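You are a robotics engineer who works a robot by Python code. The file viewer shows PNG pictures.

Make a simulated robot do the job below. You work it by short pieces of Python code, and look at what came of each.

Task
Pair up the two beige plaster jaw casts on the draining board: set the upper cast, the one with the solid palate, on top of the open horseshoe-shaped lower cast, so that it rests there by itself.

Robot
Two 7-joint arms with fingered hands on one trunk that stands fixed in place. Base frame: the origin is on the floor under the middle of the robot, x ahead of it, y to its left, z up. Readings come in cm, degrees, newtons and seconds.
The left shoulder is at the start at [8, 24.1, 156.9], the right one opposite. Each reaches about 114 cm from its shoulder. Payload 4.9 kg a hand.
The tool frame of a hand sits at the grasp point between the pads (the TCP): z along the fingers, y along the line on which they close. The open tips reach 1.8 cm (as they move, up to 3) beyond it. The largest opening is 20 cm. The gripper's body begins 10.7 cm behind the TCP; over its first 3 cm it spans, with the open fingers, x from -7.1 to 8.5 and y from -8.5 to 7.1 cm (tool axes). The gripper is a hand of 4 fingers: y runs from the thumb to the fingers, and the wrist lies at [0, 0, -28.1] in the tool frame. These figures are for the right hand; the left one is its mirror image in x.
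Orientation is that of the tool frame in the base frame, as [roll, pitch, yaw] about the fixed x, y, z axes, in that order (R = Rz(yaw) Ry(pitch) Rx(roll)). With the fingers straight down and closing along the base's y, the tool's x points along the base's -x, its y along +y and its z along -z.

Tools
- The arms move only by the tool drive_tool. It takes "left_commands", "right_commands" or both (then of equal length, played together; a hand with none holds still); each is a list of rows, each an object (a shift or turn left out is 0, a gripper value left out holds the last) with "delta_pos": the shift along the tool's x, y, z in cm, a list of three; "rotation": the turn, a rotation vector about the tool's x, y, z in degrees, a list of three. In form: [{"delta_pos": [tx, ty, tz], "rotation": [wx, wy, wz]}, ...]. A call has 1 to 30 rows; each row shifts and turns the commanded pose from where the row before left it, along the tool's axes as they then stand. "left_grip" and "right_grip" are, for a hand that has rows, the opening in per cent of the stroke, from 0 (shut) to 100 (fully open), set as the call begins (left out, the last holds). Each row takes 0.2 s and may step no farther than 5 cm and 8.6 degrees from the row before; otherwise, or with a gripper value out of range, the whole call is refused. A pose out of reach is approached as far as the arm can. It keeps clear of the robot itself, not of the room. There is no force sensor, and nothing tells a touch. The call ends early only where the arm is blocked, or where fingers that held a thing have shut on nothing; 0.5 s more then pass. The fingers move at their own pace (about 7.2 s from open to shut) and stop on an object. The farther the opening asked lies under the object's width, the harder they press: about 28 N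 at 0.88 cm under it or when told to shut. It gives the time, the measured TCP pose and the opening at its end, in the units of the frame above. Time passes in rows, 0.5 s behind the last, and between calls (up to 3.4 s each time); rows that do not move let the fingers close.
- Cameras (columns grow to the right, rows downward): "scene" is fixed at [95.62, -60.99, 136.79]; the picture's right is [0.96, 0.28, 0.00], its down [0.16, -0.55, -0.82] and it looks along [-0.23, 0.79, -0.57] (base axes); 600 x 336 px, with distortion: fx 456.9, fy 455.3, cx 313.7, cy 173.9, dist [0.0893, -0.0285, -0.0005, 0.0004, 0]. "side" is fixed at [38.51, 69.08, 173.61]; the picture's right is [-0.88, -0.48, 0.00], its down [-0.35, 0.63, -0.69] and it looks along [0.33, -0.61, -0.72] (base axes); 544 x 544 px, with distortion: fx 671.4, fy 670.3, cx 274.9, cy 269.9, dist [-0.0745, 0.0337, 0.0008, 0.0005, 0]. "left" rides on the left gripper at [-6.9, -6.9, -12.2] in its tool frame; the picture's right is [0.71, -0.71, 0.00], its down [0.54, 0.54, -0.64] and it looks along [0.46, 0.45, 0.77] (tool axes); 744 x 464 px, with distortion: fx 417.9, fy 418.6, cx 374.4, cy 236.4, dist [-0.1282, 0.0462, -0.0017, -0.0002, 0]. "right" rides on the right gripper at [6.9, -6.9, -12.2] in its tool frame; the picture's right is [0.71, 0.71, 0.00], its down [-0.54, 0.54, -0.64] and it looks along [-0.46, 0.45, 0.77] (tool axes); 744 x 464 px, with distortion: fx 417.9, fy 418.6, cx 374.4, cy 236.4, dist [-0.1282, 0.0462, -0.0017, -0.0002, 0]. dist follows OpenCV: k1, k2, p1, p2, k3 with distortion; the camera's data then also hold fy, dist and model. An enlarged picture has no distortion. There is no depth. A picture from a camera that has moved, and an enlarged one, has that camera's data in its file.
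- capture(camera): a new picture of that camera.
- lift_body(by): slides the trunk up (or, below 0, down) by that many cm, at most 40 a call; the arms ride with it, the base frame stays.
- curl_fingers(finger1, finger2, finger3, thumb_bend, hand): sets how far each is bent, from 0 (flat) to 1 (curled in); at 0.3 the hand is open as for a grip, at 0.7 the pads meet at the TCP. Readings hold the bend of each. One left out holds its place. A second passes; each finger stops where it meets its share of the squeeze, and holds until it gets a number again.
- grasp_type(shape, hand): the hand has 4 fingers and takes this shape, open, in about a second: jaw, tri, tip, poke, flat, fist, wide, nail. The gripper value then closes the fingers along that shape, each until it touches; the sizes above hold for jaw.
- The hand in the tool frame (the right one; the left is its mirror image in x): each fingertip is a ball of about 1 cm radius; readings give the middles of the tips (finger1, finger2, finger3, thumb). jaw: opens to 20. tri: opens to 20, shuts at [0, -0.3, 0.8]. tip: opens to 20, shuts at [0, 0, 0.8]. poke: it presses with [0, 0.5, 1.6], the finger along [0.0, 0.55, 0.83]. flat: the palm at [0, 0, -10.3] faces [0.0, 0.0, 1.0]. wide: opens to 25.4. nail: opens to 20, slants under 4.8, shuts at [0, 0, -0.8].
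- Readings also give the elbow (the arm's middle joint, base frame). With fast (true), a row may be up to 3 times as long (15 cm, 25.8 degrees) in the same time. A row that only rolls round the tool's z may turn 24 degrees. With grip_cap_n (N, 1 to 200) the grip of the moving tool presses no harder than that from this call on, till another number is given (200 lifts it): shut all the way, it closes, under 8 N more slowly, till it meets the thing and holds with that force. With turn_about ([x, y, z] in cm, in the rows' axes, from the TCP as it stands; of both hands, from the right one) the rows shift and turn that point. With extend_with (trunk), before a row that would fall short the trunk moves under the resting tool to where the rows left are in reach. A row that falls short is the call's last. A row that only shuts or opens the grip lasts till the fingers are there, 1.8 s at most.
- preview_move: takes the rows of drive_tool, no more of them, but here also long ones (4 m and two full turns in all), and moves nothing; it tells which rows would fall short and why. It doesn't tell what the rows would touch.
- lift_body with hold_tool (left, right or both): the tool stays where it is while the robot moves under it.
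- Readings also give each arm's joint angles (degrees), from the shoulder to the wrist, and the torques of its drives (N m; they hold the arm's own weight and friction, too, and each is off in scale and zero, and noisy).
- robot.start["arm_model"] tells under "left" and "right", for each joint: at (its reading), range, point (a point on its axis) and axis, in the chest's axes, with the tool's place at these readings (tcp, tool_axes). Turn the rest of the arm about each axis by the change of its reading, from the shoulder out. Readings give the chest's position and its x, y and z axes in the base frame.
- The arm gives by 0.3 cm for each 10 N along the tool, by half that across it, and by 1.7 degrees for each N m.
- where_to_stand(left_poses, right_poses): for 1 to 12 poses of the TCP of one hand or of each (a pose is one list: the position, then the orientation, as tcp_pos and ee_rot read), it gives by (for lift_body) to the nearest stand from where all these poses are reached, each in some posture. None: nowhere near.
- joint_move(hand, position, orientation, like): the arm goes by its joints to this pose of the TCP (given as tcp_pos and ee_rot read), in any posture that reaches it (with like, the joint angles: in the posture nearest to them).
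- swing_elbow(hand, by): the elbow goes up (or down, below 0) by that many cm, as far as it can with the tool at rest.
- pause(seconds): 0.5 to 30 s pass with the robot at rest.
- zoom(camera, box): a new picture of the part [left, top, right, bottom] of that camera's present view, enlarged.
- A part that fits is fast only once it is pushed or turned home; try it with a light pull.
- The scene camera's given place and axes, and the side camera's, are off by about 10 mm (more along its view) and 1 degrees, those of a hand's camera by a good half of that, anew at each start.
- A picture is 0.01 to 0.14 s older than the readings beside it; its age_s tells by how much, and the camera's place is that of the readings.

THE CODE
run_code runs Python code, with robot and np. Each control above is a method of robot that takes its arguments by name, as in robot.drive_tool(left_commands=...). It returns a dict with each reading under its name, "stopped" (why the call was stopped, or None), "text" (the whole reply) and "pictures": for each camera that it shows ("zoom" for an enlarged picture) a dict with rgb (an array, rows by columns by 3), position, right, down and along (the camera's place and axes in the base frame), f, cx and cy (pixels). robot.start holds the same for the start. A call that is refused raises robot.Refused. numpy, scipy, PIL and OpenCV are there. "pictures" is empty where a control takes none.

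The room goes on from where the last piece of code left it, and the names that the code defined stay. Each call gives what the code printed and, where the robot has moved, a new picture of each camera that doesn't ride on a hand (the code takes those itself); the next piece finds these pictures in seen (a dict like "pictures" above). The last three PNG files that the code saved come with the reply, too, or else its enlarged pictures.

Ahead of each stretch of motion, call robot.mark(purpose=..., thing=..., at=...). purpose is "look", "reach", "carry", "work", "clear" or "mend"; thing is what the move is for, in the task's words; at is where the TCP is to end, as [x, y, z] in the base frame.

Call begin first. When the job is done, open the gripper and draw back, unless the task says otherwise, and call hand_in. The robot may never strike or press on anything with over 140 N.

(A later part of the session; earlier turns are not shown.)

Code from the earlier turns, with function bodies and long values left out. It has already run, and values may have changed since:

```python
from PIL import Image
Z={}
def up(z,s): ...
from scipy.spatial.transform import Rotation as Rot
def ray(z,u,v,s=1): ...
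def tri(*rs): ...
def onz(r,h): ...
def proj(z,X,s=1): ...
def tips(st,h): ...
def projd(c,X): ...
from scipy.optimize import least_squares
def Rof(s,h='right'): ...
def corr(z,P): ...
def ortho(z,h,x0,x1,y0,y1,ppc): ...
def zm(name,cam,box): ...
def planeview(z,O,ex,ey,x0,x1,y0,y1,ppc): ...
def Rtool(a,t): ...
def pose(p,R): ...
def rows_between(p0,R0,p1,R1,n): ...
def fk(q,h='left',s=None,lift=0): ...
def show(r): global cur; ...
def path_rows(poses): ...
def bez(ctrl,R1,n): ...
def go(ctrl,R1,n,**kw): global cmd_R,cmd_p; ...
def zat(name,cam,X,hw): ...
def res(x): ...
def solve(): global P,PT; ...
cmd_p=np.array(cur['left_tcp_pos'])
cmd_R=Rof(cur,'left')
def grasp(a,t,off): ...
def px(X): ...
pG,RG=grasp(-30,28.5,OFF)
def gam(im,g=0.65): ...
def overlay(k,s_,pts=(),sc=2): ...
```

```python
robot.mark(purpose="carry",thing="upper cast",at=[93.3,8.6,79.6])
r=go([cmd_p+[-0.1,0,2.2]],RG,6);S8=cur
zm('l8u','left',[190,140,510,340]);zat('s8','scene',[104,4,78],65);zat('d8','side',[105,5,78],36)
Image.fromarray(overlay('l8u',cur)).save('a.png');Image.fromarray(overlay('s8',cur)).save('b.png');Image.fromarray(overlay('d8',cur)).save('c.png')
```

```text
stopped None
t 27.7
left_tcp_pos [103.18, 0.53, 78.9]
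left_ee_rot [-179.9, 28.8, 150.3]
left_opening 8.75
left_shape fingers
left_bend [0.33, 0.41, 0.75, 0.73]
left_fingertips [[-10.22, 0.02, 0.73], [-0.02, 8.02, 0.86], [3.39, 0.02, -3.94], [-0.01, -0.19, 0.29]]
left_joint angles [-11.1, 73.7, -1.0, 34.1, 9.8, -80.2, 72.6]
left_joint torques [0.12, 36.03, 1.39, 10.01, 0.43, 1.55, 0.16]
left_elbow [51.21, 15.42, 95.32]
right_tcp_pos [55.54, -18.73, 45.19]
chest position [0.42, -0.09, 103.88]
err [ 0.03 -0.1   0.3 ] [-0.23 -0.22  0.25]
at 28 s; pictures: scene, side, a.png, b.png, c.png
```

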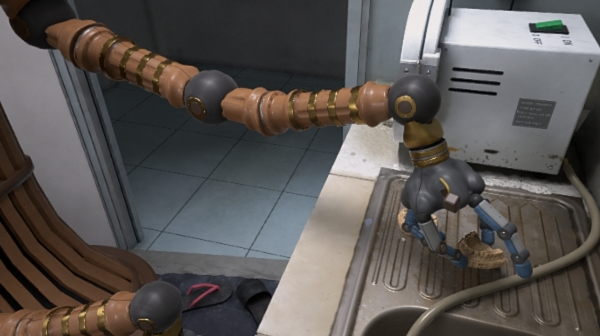

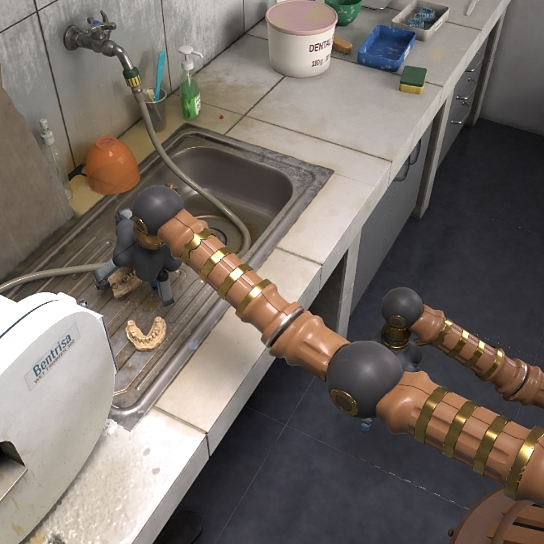

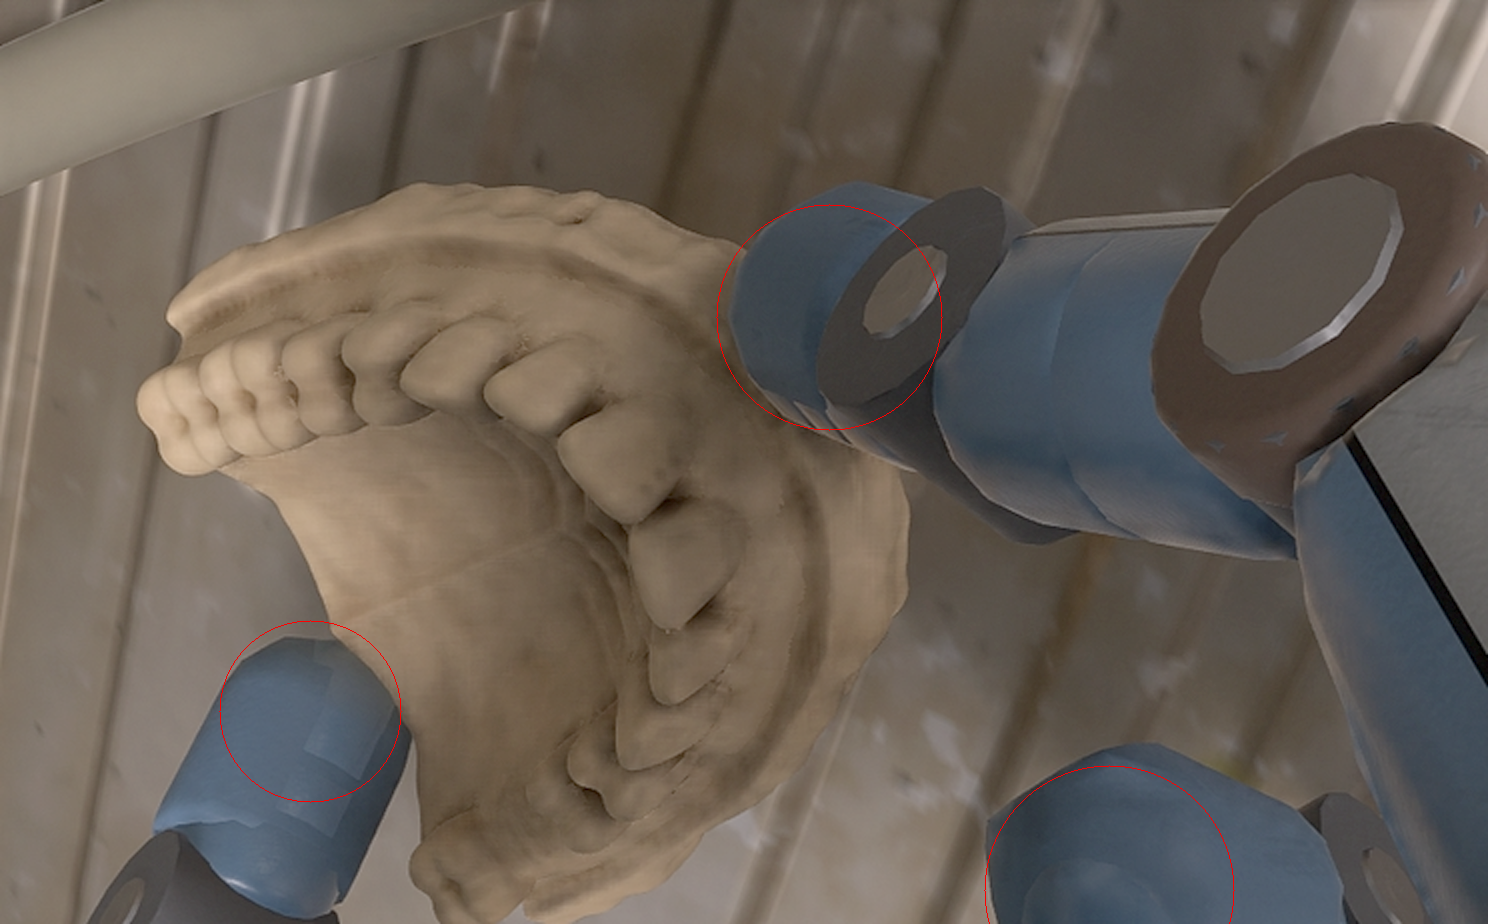

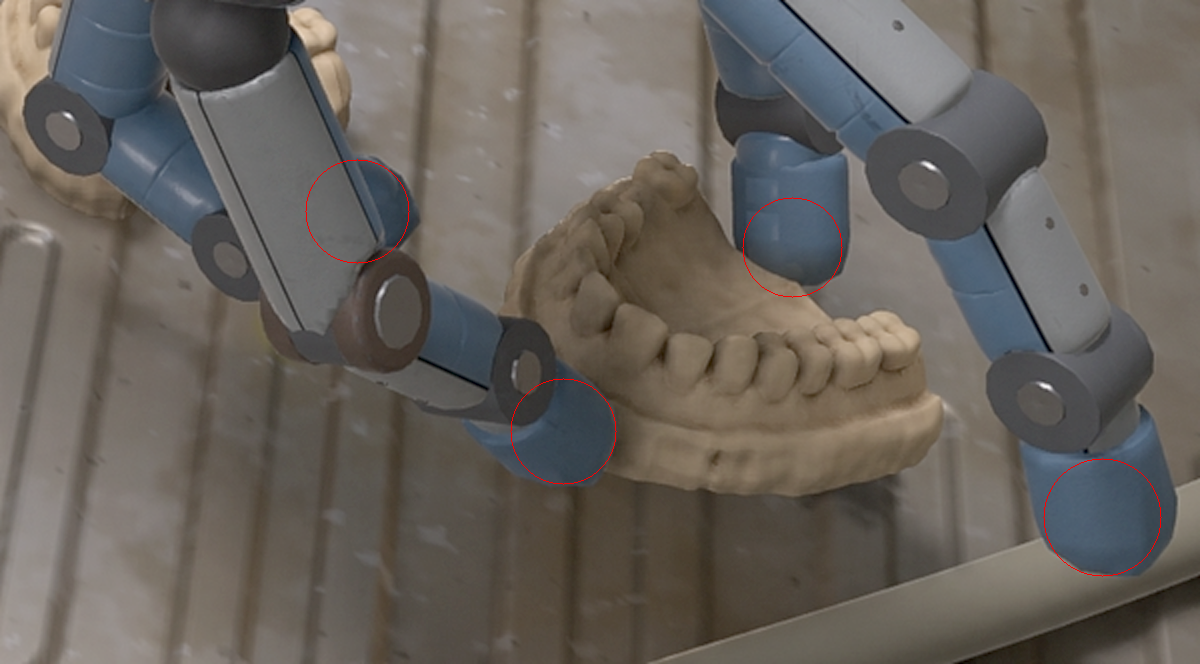

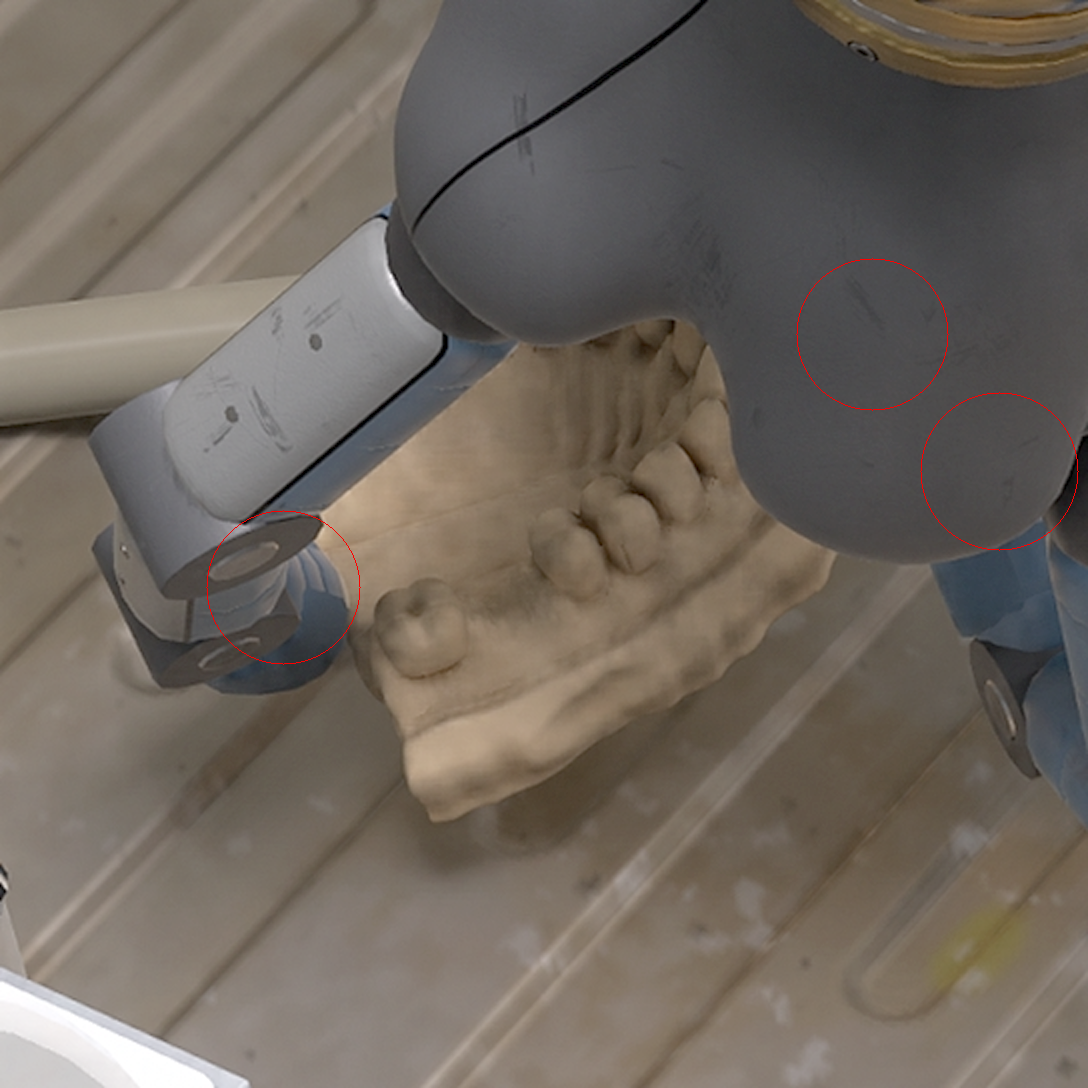

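```python
PT['hole'],e=tri(ray(corr(Z['su'],P),615,543,2),ray(corr(Z['l6u'],P),641,139,2),ray(corr(Z['s6'],P),784,584,2));print(PT['hole'],e)
C0m=np.array([104.87,2.85,74.85])   # base point under the centre of mass
def fitcast(obs,x0=np.zeros(6)):
    def f(x):
        R=Rot.from_rotvec(x[3:]).as_matrix();r=[]
        for im,d in obs.items():
            z=corr(Z[im],P)
            for k,(u,v) in d.items():
                p,dd=ray(z,u,v,2);X=R@(PT[k]-C0m)+C0m+x[:3];r+=list(np.cross(X-p,dd))
        return np.array(r)
    s=least_squares(f,x0);print('rms',np.sqrt(np.mean(s.fun**2)).round(3),np.abs(s.fun).max().round(3))
    return C0m+s.x[:3],Rot.from_rotvec(s.x[3:]).as_matrix()
o8={'l8u':{'Uiso':(448,888),'Ulast':(183,425),'U2':(247,401),'Ucorner':(170,316),'raphe':(332,632),'hole':(578,217)},
's8':{'Uiso':(662,163),'Ulast':(888,324),'U2':(847,330),'Ucorner':(938,402),'hole':(717,461),'Uinc1':(640,312),'Uinc2':(598,280)},'d8':{'Uiso':(417,608)}}
c8,R8=fitcast(o8);print(c8,R8[:,2],Rot.from_matrix(R8).as_rotvec(degrees=True))
c,R=fitcast({'l8u':o8['l8u']});print(c,R[:,2],Rot.from_matrix(R).as_rotvec(degrees=True))
# support plane of the lower teeth
A=np.array([PT['LA']+[0,0,.13],PT['LB']+[0,0,.13],(PT['Linc']+PT['Linc3'])/2+[0,0,0.02]])
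nL=np.cross(A[1]-A[0],A[2]-A[0]);nL/=np.linalg.norm(nL);print(A,nL,A.mean(0))
print([(k,round((PT[k]-A[0])@nL,2)) for k in ('LpA','LpB','Linc2')])
```

```text
[105.6293003   -0.47698332  75.72975522] [np.float64(0.007709504478002644), np.float64(0.027655131240617775), np.float64(0.030405515574644895)]
rms 0.053 0.16
[105.35013367   3.85250867  77.20313835] [0.0569807  0.10509868 0.99282802] [-6.14502086  3.06622212 -3.8889837 ]
rms 0.012 0.025
[105.30888847   3.80429139  77.19705643] [0.0550629  0.09247609 0.99419125] [-5.41898411  2.97080144 -4.0726264 ]
[[93.79907754  9.28154528 77.5207413 ]
 [97.83793563 12.49593341 77.47130943]
 [93.06477808 14.34945214 77.9020037 ]] [ 0.06438312 -0.06558375  0.99576784] [94.90059709 12.04231028 77.63135148]
[('LpA', np.float64(-0.17)), ('LpB', np.float64(-0.12)), ('Linc2', np.float64(-0.08))]
at 28 s; pictures: none, as the robot has not moved
```

```python
def align(a,b):
    v=np.cross(a,b);return Rot.from_rotvec(v/np.linalg.norm(v)*np.arcsin(np.linalg.norm(v))).as_matrix()
cT=np.array([95.0,12.22,0]);cT[2]=A[0][2]-((cT-A[0])[:2]@nL[:2])/nL[2]
cH=(c8+c)/2;nH=R8[:,2]+R[:,2];nH/=np.linalg.norm(nH)
dR=align(nH,nL)
RP=dR@cmd_R;pP=cT+dR@(cmd_p-cH)
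print(cT,pP,'wrist',pP-28.1*RP[:,2])
ctrl=[cmd_p+[-0.3,0,5.0],pP+[0,0,4.0],pP+[0,0,0.9]]
ps=bez(ctrl,RP,16)
cl=cmd_R.T@(cH-cmd_p)
low=np.array([PT[k] for k in ('LA','LB','LpA','LpB','Linc','Linc2','Linc3')])
ok=True
for p,Rr_ in ps:
    kn=[p+Rr_@k for k in ([9.1,0,-5.8],[7.5,0,-4.5],[5.9,0,-3.25])]
    d=min(np.linalg.norm(low-k,axis=1).min() for k in kn);ok&=d>2.3
    print((p+Rr_@cl).round(1),round(d,1))
pv=robot.preview_move(left_commands=path_rows(ps))['text'];print(pv,ok)
if ok and 'every row' in pv:
    robot.mark(purpose="carry",thing="upper cast",at=pP.round(1).tolist())
    r=go(ctrl,RP,16);S9=cur
    zm('l9u','left',[190,140,510,340]);zat('s9','scene',[95,12,78],55);zat('d9','side',[95,12,78],36)
    Image.fromarray(overlay('l9u',cur)).save('a.png');Image.fromarray(overlay('s9',cur,low)).save('b.png');Image.fromarray(overlay('d9',cur,low)).save('c.png')
```

```text
[95.        12.22      77.6366275] [92.79455897  8.85219313 78.51450719] wrist [ 81.43713913  11.53500717 104.07661828]
[105.3   3.8  77.3] 3.9
[105.3   3.9  77.8] 4.1
[105.1   4.   78.4] 4.5
[104.6   4.3  79.1] 4.9
[103.9   4.9  79.8] 5.4
[102.9   5.8  80.4] 5.5
[101.5   6.8  80.8] 5.4
[100.1   8.   80.9] 5.4
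[98.6  9.2 80.8] 5.5
[97.3 10.3 80.5] 5.7
[96.3 11.2 80.1] 6.0
[95.6 11.7 79.7] 6.3
[95.2 12.  79.2] 6.4
[95.  12.2 78.9] 6.4
[95.  12.2 78.6] 6.4
[95.  12.2 78.5] 6.3
every row is in reach
left fingertips at the last pose, as now bent (base frame): [[100.7, 3.4, 82.8], [97.1, 15.6, 79.8], [88.5, 10.9, 81.8], [92.7, 8.6, 79.2]] True
stopped None
t 31.8
left_tcp_pos [92.72, 8.86, 79.55]
left_ee_rot [171.7, 22.9, 145.8]
left_opening 8.75
left_shape fingers
left_bend [0.33, 0.41, 0.75, 0.73]
left_fingertips [[-10.22, 0.02, 0.73], [-0.02, 8.02, 0.86], [3.39, 0.02, -3.94], [-0.01, -0.19, 0.29]]
left_joint angles [-6.4, 56.4, -5.9, 73.2, 6.3, -104.6, 71.1]
left_joint torques [-0.57, 32.73, 2.29, 8.92, -0.13, 1.45, 0.13]
left_elbow [47.41, 19.25, 82.56]
right_tcp_pos [55.54, -18.72, 45.18]
chest position [0.39, -0.07, 103.92]
err [-0.07  0.01  0.14] [-0.1   0.29  0.01]
at 32 s; pictures: scene, side, a.png, b.png, c.png
```

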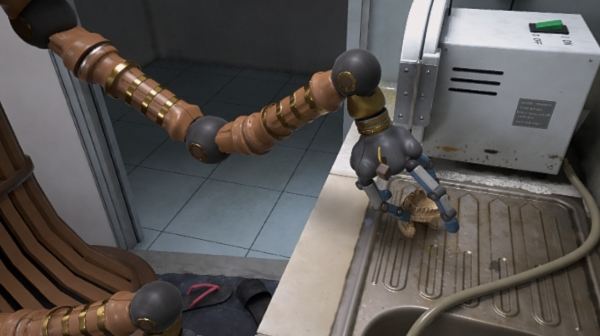

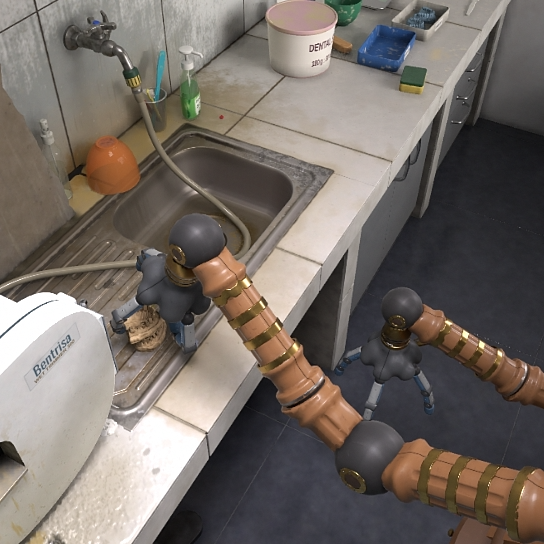

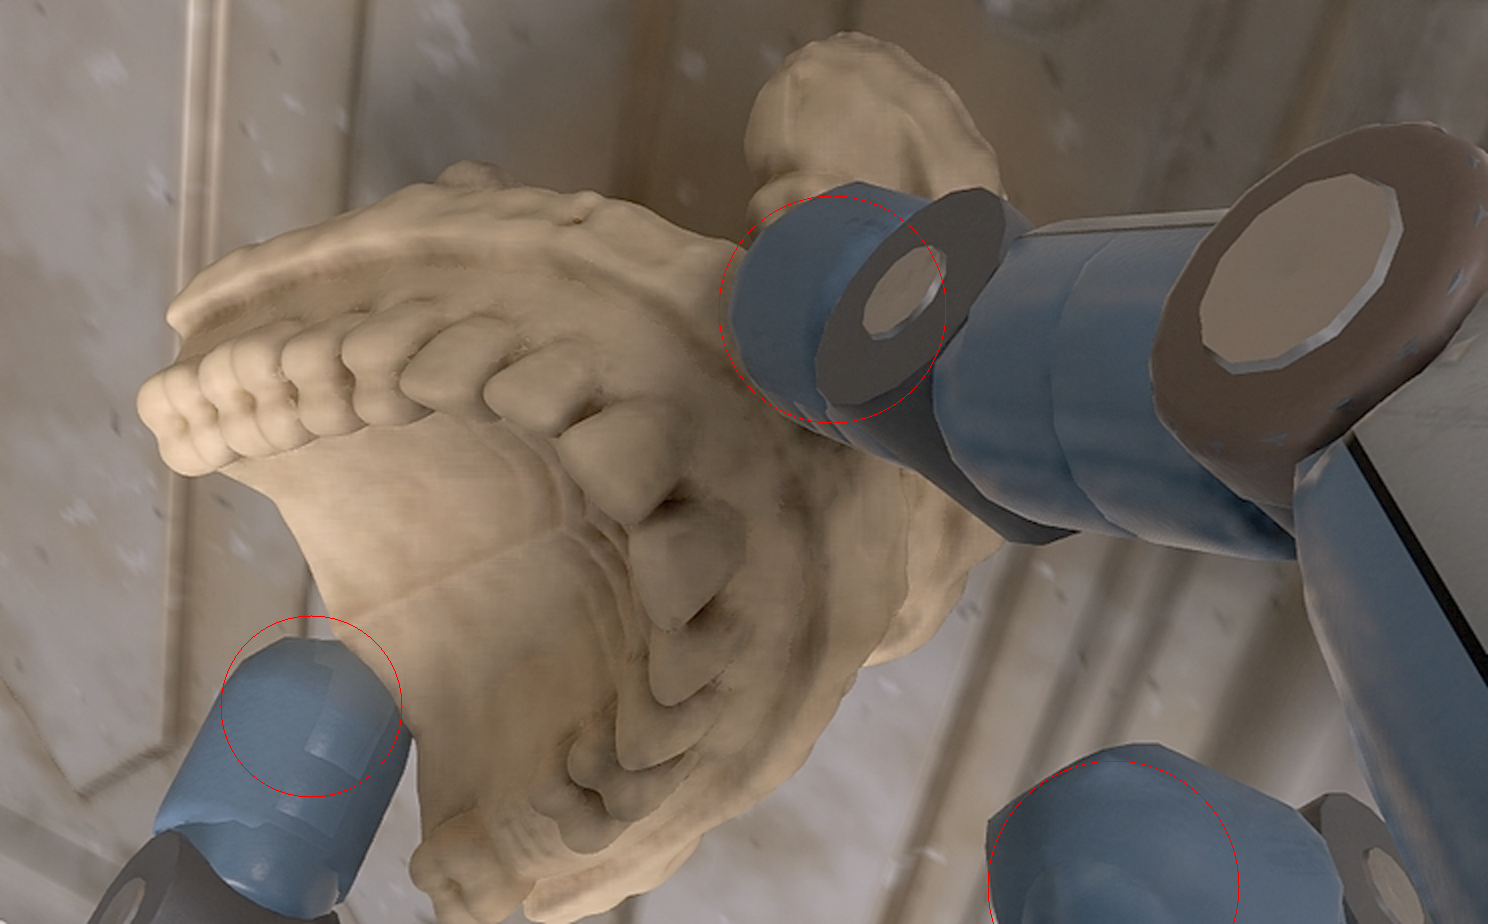

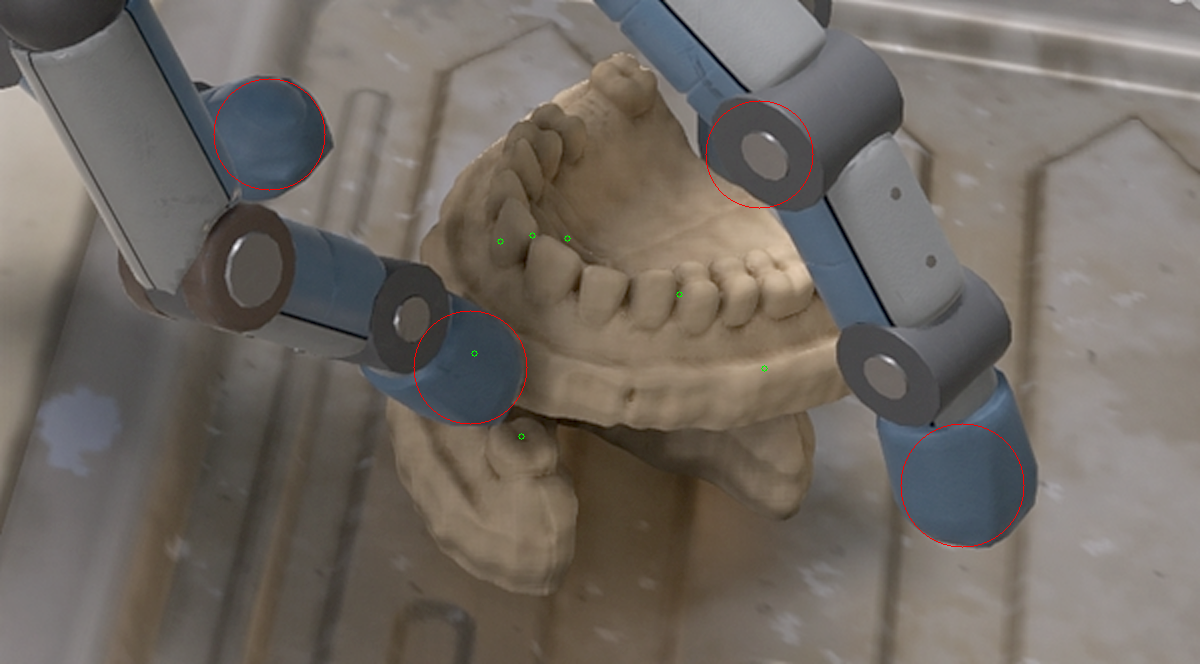

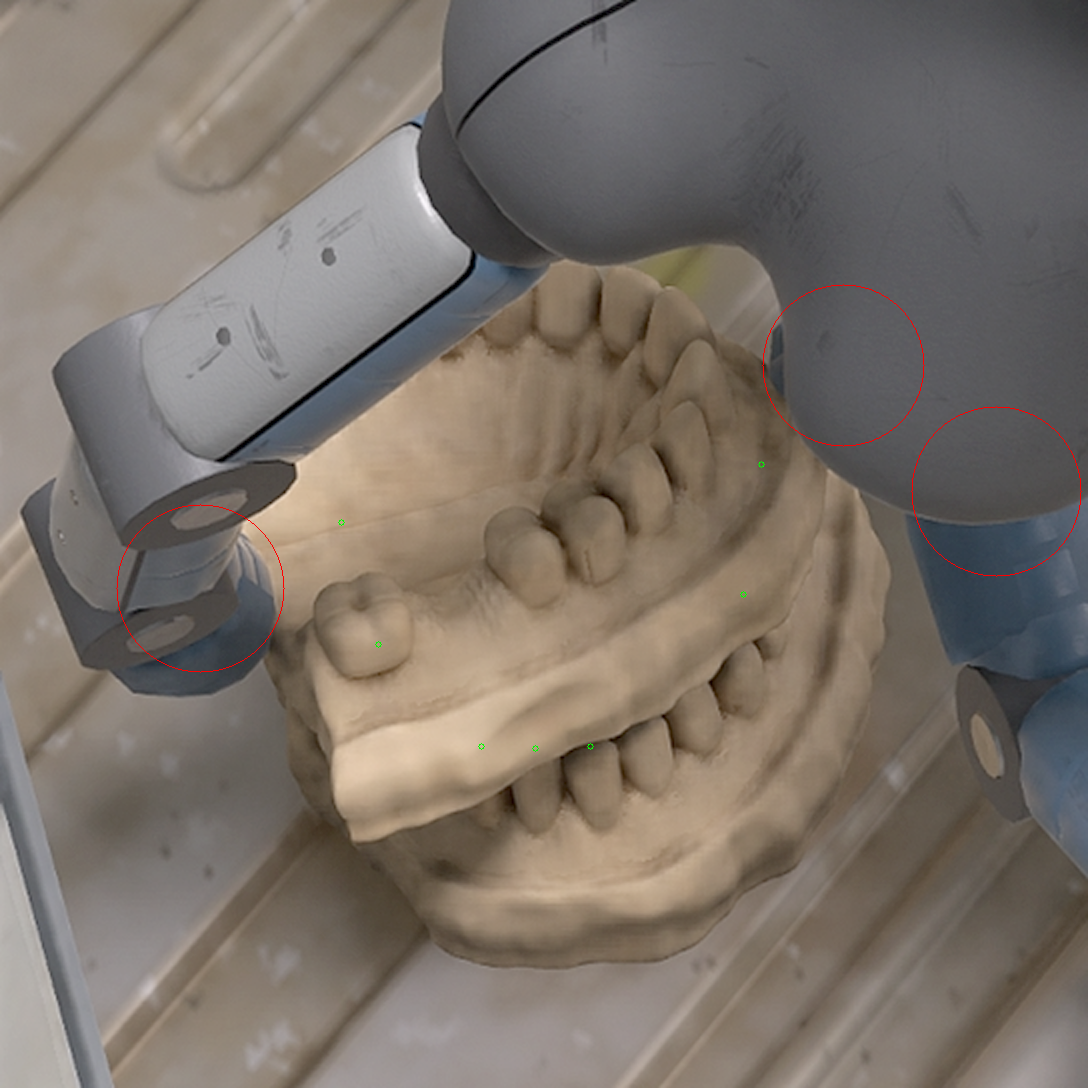

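```python
o9={'l9u':o8['l8u'],'s9':{'Uiso':(621,68),'U2':(772,262),'hole':(630,395),'Uinc1':(553,243),'Uinc2':(518,207)},'d9':{'Uiso':(358,602),'Uinc1':(680,305),'Uinc2':(700,360)}}
c9,R9=fitcast(o9,np.array([-10,9,3,0,0,0.]));print(c9,R9[:,2],cT-c9)
c,R=fitcast({'l9u':o9['l9u']},np.array([-10,9,3,0,0,0.]));print(c,R[:,2],cT-c)
print('gaps',[round((c9-a)@R9[:,2],2) for a in A])
# height of the cast's underside at the start
print(tri(ray(corr(Z['du'],P),414,886,2),ray(corr(Z['r0'],P),516,432,2)))
print([onz(ray(corr(Z['du'],P),414,886,2),h).round(2) for h in (74.6,74.8,75.0)])
```

```text
rms 0.033 0.092
[94.87952942 12.44229175 78.38892848] [ 0.08153256 -0.07119834  0.99412436] [ 0.12047058 -0.22229175 -0.75230099]
rms 0.012 0.023
[94.89324723 12.44165097 78.35354132] [ 0.07027518 -0.0748421   0.99471607] [ 0.10675277 -0.22165097 -0.71691382]
gaps [np.float64(0.73), np.float64(0.67), np.float64(0.77)]
(array([103.54787545,   7.458062  ,  74.8344948 ]), [np.float64(0.021091106529817067), np.float64(0.02109110652979233)])
[array([103.68,   7.33,  74.6 ]), array([103.55,   7.45,  74.8 ]), array([103.42,   7.58,  75.  ])]
at 32 s; pictures: none, as the robot has not moved
```

```python
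r=go([cmd_p+[0.06,-0.25,-0.3],cmd_p+[0.06,-0.25,-0.78]],RP,5);S10=cur
zm('l10u','left',[190,140,510,340]);zat('s10','scene',[95,12,78],55);zat('d10','side',[95,12,78],36)
Image.fromarray(overlay('l10u',cur)).save('a.png');Image.fromarray(overlay('s10',cur,low)).save('b.png');Image.fromarray(overlay('d10',cur,low)).save('c.png')
```

```text
stopped None
t 33.1
left_tcp_pos [92.66, 8.49, 78.91]
left_ee_rot [171.4, 23.1, 145.8]
left_opening 8.75
left_shape fingers
left_bend [0.33, 0.41, 0.75, 0.74]
left_fingertips [[-10.22, 0.02, 0.73], [-0.02, 8.02, 0.86], [3.39, 0.02, -3.94], [-0.01, -0.19, 0.29]]
left_joint angles [-6.6, 55.9, -6.0, 73.2, 6.1, -104.0, 71.3]
left_joint torques [-0.93, 31.56, 1.81, 8.06, 0.07, 1.37, 0.19]
left_elbow [47.1, 19.53, 82.14]
right_tcp_pos [55.54, -18.71, 45.19]
chest position [0.37, -0.07, 103.92]
err [-0.19 -0.11  0.28] [ 0.01 -0.03  0.13]
at 33 s; pictures: scene, side, a.png, b.png, c.png
```

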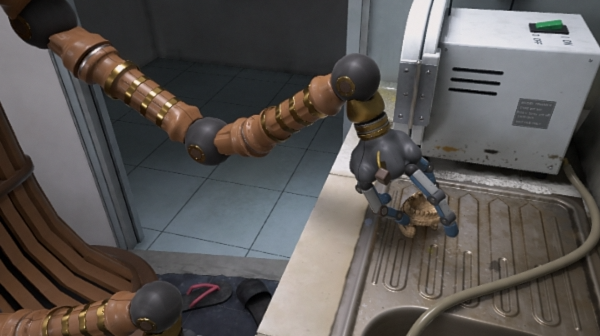

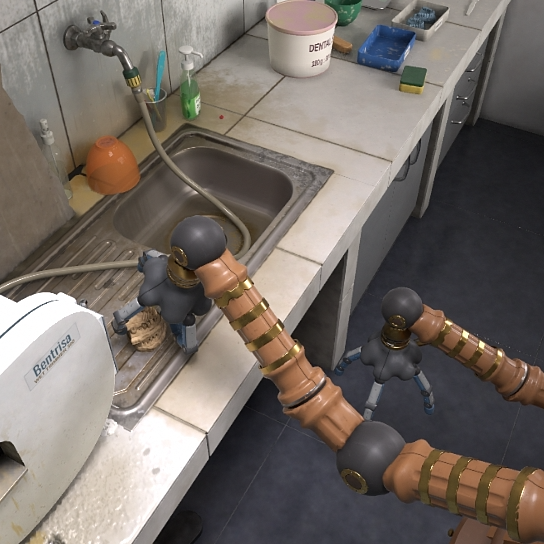

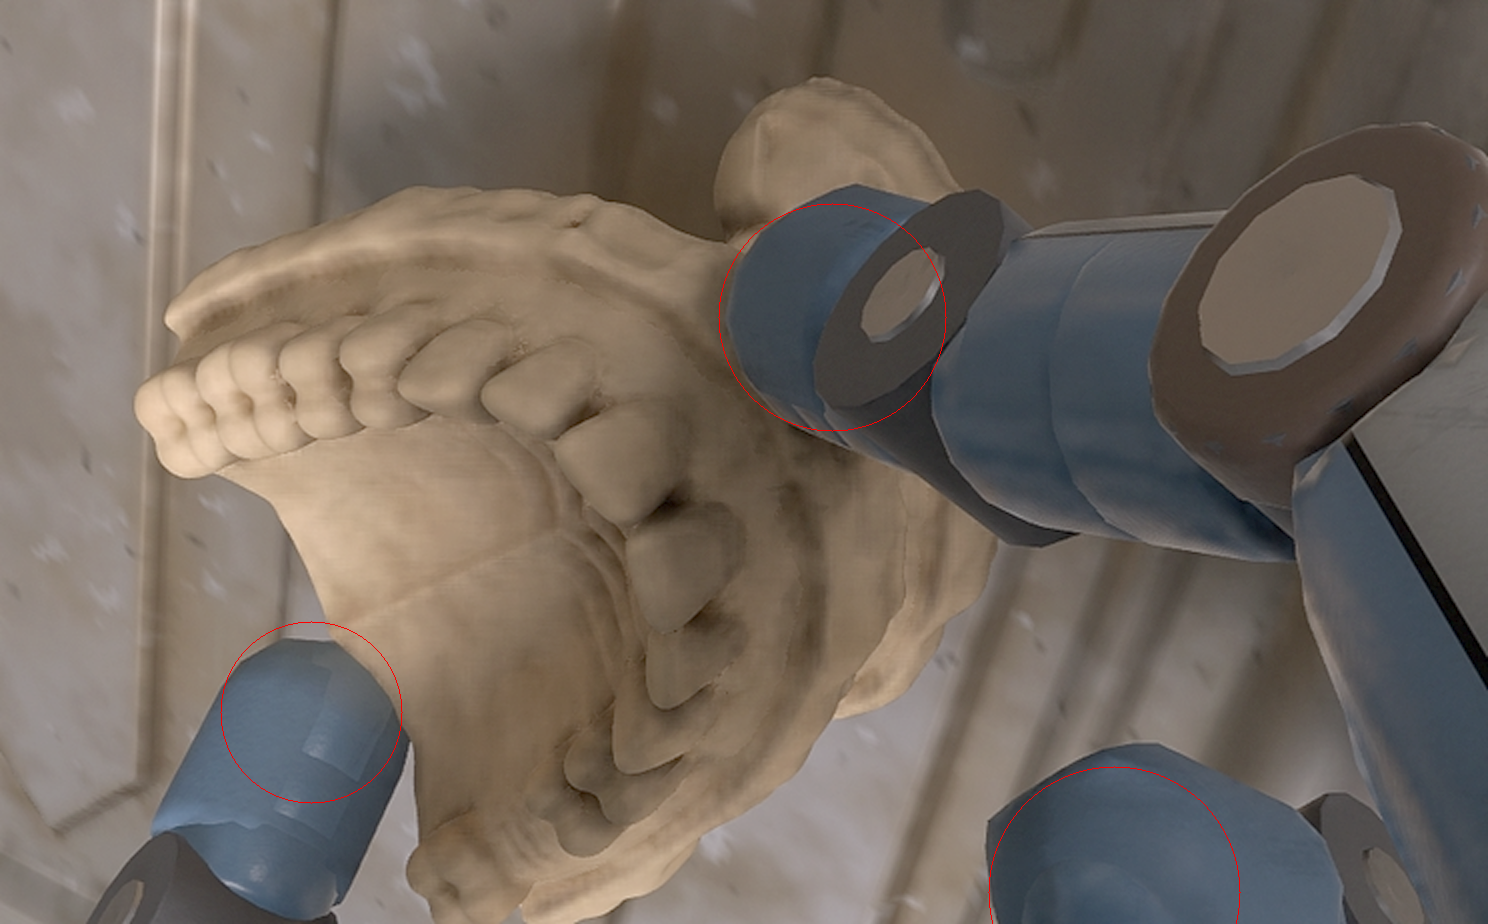

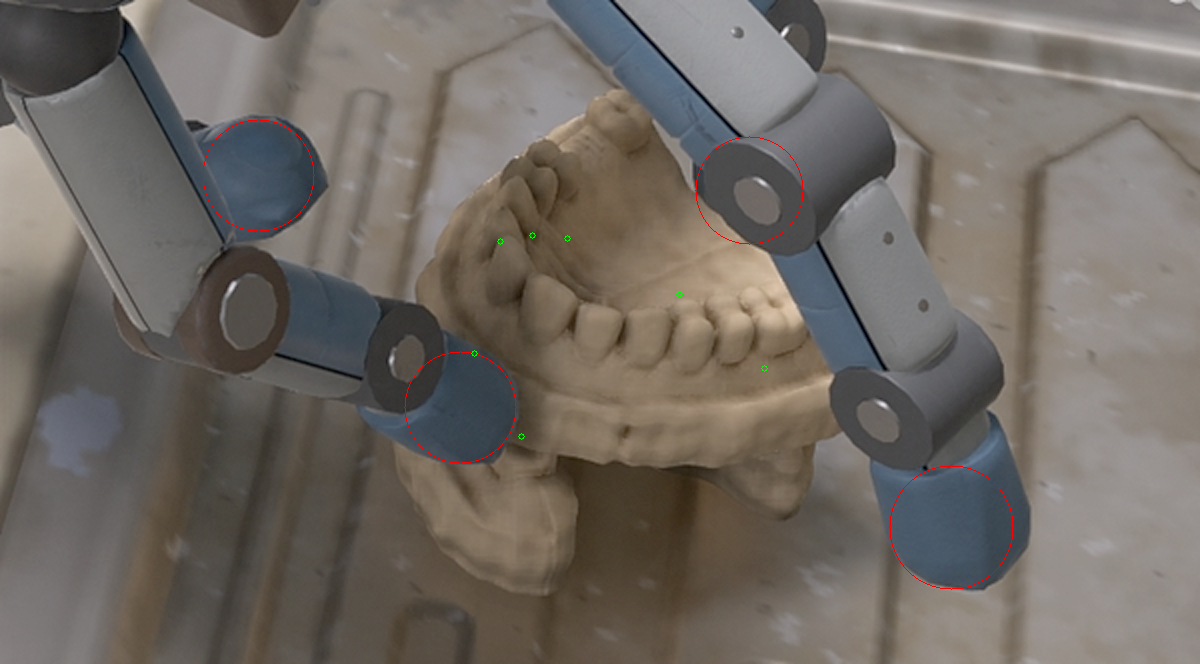

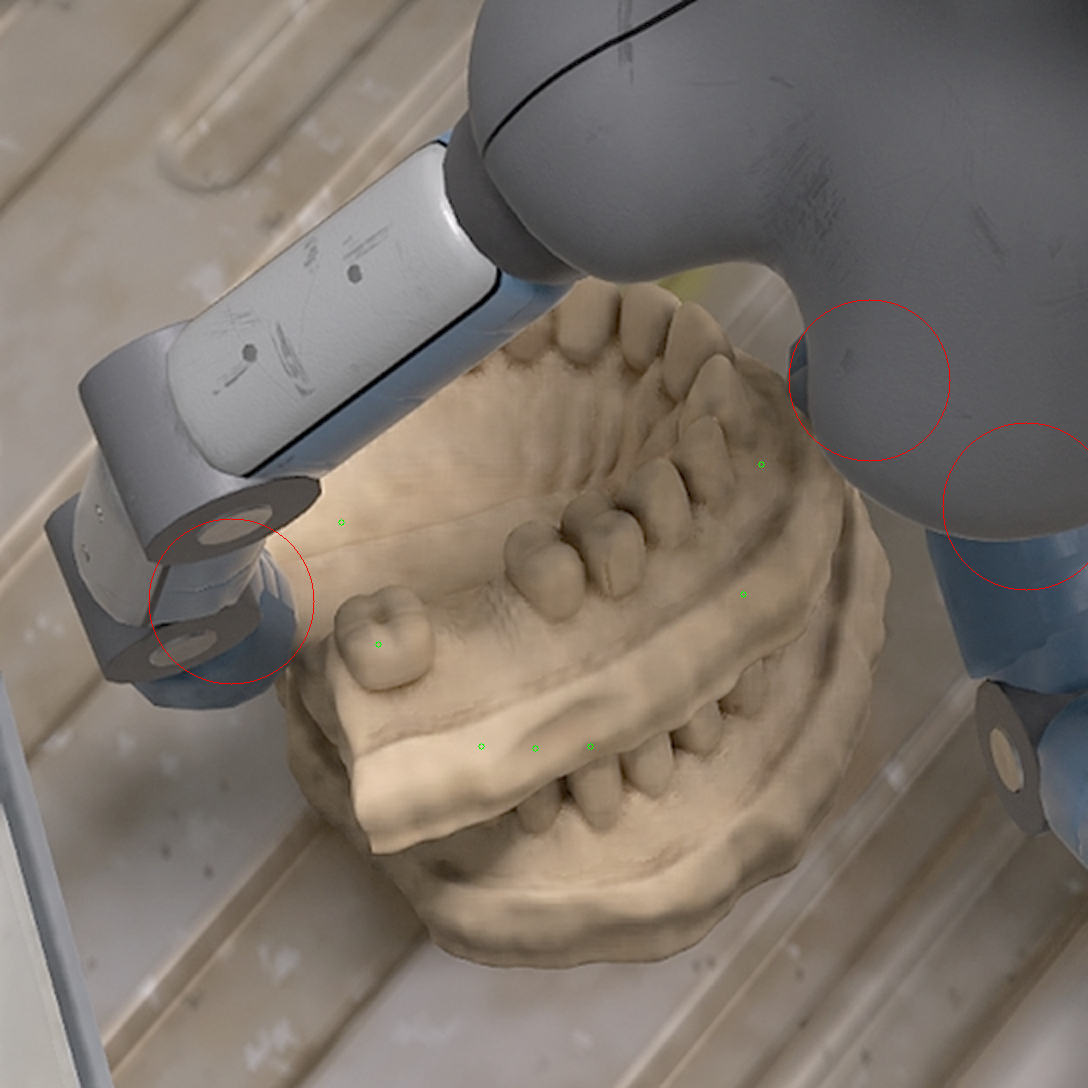

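```python
robot.mark(purpose="clear",thing="upper cast",at=[86,7,90])
show(robot.curl_fingers(finger2=0.35,hand="left"))
zm('l11u','left',[190,140,510,340]);zat('s11','scene',[95,12,78],55);zat('d11','side',[95,12,78],36)
Image.fromarray(overlay('l11u',cur)).save('a.png');Image.fromarray(overlay('s11',cur,low)).save('b.png');Image.fromarray(overlay('d11',cur,low)).save('c.png')
```

```text
stopped None
t 34.2
left_tcp_pos [92.75, 8.57, 78.7]
left_ee_rot [171.4, 23.1, 145.7]
left_opening 8.78
left_shape fingers
left_bend [0.33, 0.35, 0.75, 0.72]
left_fingertips [[-10.22, 0.02, 0.73], [0.03, 9.67, 0.79], [3.39, 0.02, -3.94], [-0.05, -0.58, 0.64]]
left_joint angles [-6.6, 55.9, -6.0, 73.0, 6.1, -103.9, 71.2]
left_joint torques [-0.39, 32.07, 2.24, 8.2, 0.02, 1.3, 0.18]
left_elbow [47.1, 19.53, 82.14]
right_tcp_pos [55.54, -18.72, 45.19]
chest position [0.38, -0.07, 103.92]
at 34 s; pictures: scene, side, a.png, b.png, c.png
```

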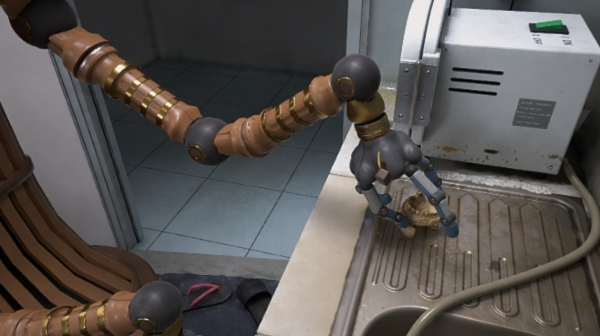

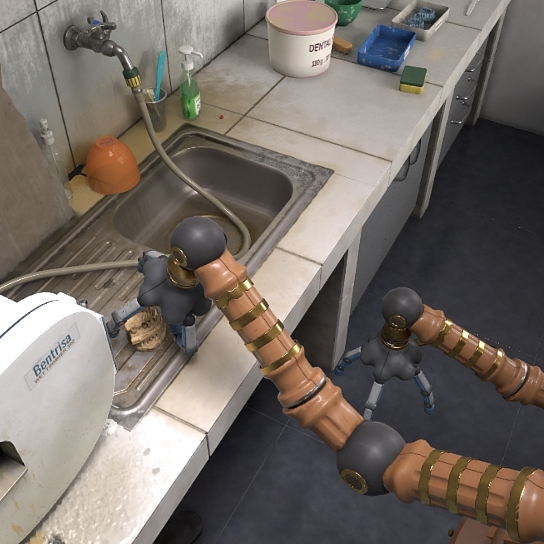

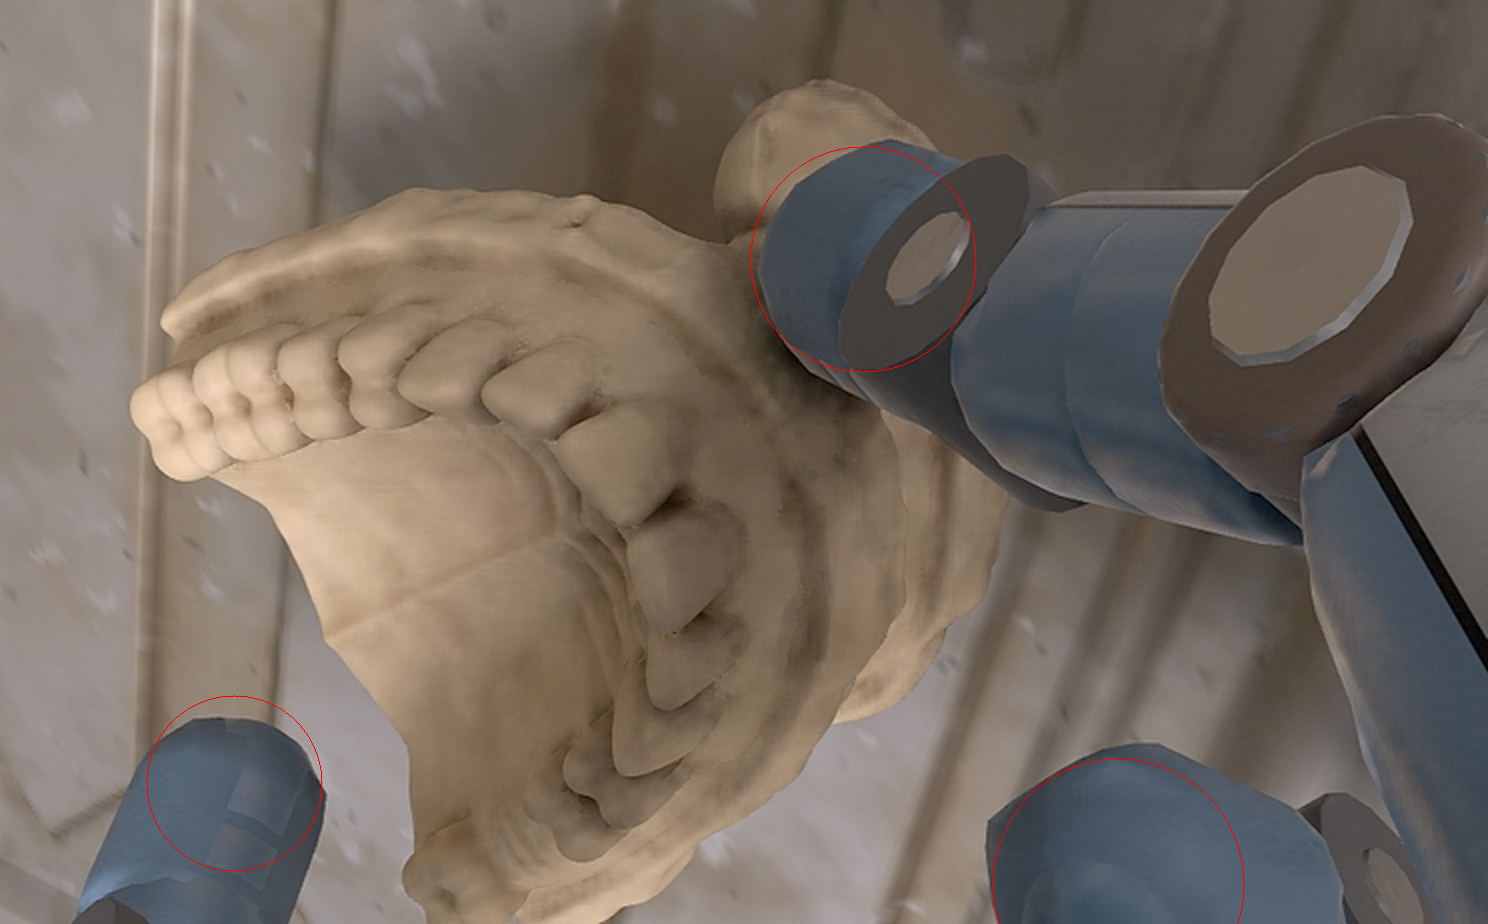

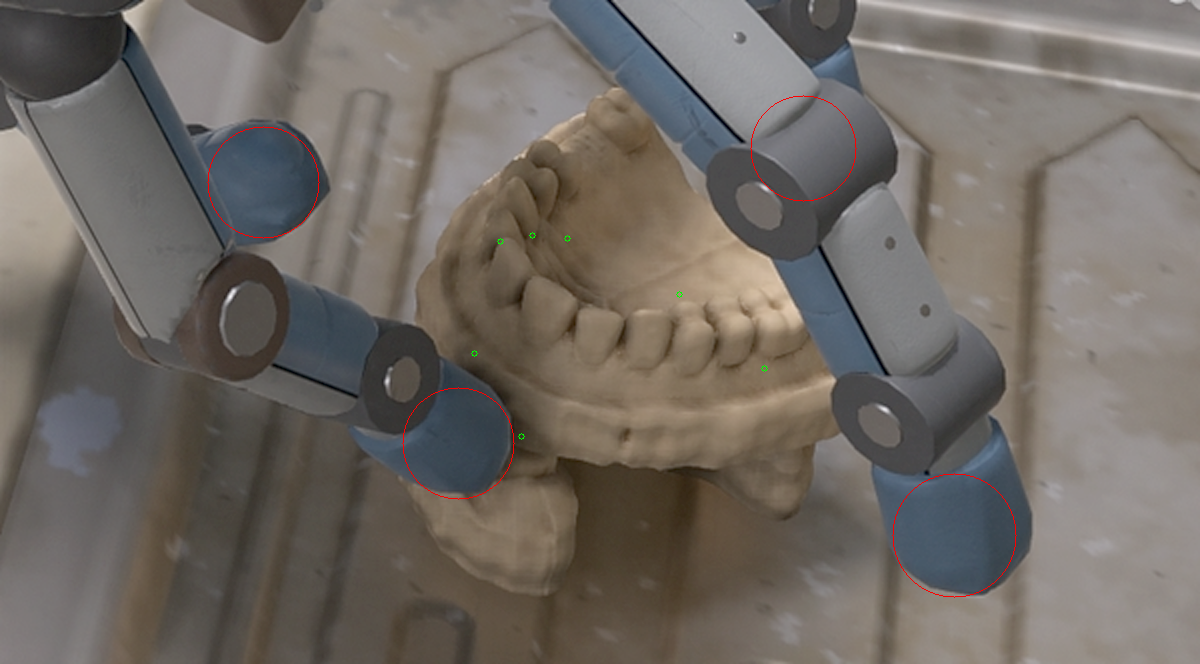

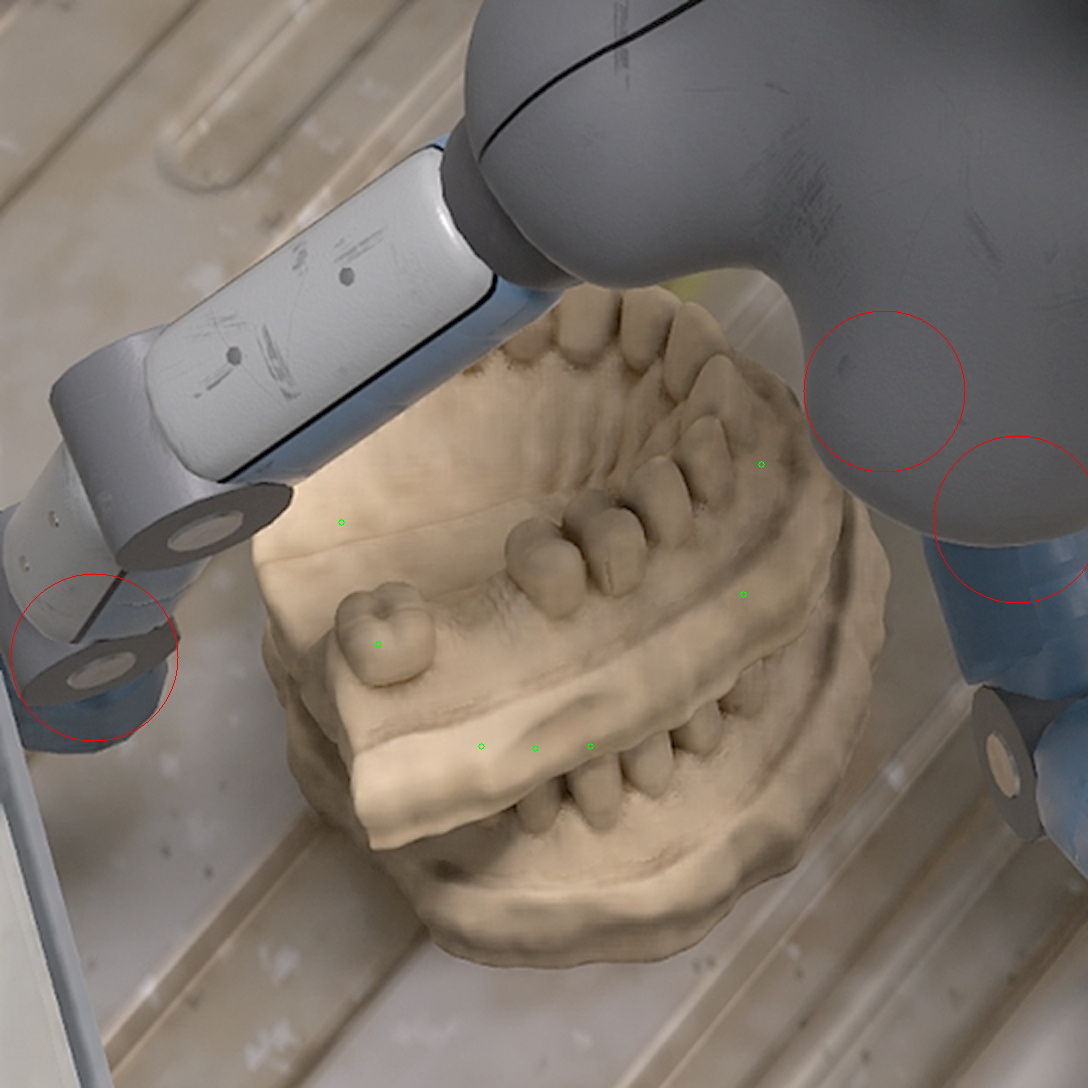

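```python
RE=Rtool(-30,46);pE=np.array([85,7,93.])
ctrl=[cmd_p+[0,0,9],cmd_p+[-2,-0.5,13],pE]
ps=bez(ctrl,RE,14)
for p,Rr_ in ps: print((p+Rr_@[0,9.7,.8]).round(1),(p+Rr_@[9.1,0,-5.8]).round(1))
pv=robot.preview_move(left_commands=path_rows(ps))['text'];print(pv)
if 'every row' in pv:
    robot.mark(purpose="clear",thing="upper cast",at=pE.tolist())
    r=robot.curl_fingers(thumb_bend=0.35,hand="left");print(r['left_fingertips'])
    r=go(ctrl,RE,14)
    zat('l12','left',[95,12,78],90);zat('s12','scene',[95,12,78],55);zat('d12','side',[95,12,78],36)
    Image.fromarray(up(Z['l12'],2)).save('a.png');Image.fromarray(overlay('s12',cur,low)).save('b.png');Image.fromarray(overlay('d12',cur,low)).save('c.png')
```

```text
[98.1 16.8 79.6] [83.6 13.9 80.6]
[98.1 16.8 80.5] [83.6 13.9 81.4]
[98.  16.8 81.9] [83.5 13.9 82.7]
[97.9 16.7 83.6] [83.3 13.9 84.1]
[97.6 16.7 85.4] [83.  13.9 85.6]
[97.1 16.6 87.2] [82.5 13.8 87.1]
[96.4 16.4 88.7] [81.8 13.6 88.3]
[95.5 16.2 90. ] [80.9 13.4 89.2]
[94.4 16.  90.9] [79.8 13.2 89.8]
[93.2 15.7 91.6] [78.7 12.9 90.2]
[92.1 15.5 92. ] [77.6 12.7 90.4]
[91.2 15.3 92.3] [76.7 12.4 90.5]
[90.6 15.2 92.4] [76.1 12.3 90.5]
[90.3 15.1 92.4] [75.9 12.2 90.5]
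every row is in reach
left fingertips at the last pose, as now bent (base frame): [[91.5, 3.1, 99.9], [90.2, 15.0, 92.6], [80.4, 9.5, 93.4], [84.9, 6.2, 92.7]]
[[-10.22, 0.02, 0.73], [0.03, 9.67, 0.79], [3.39, 0.02, -3.94], [0.04, -4.68, 1.64]]
stopped None
t 38.6
left_tcp_pos [84.89, 6.89, 93.19]
left_ee_rot [179.8, 45.9, 150.1]
left_opening 12.96
left_shape fingers
left_bend [0.33, 0.35, 0.75, 0.36]
left_fingertips [[-10.22, 0.02, 0.73], [0.03, 9.67, 0.79], [3.39, 0.02, -3.94], [-0.09, -10.17, 0.78]]
left_joint angles [-8.8, 49.7, 2.3, 103.2, 15.4, -108.6, 77.6]
left_joint torques [0.4, 28.02, 0.84, 5.93, 0.39, 2.01, 0.15]
left_elbow [44.46, 18.58, 78.05]
right_tcp_pos [55.54, -18.71, 45.19]
chest position [0.34, -0.07, 103.93]
err [-0.11 -0.11  0.19] [0.17 0.02 0.24]
at 39 s; pictures: scene, side, a.png, b.png, c.png
```

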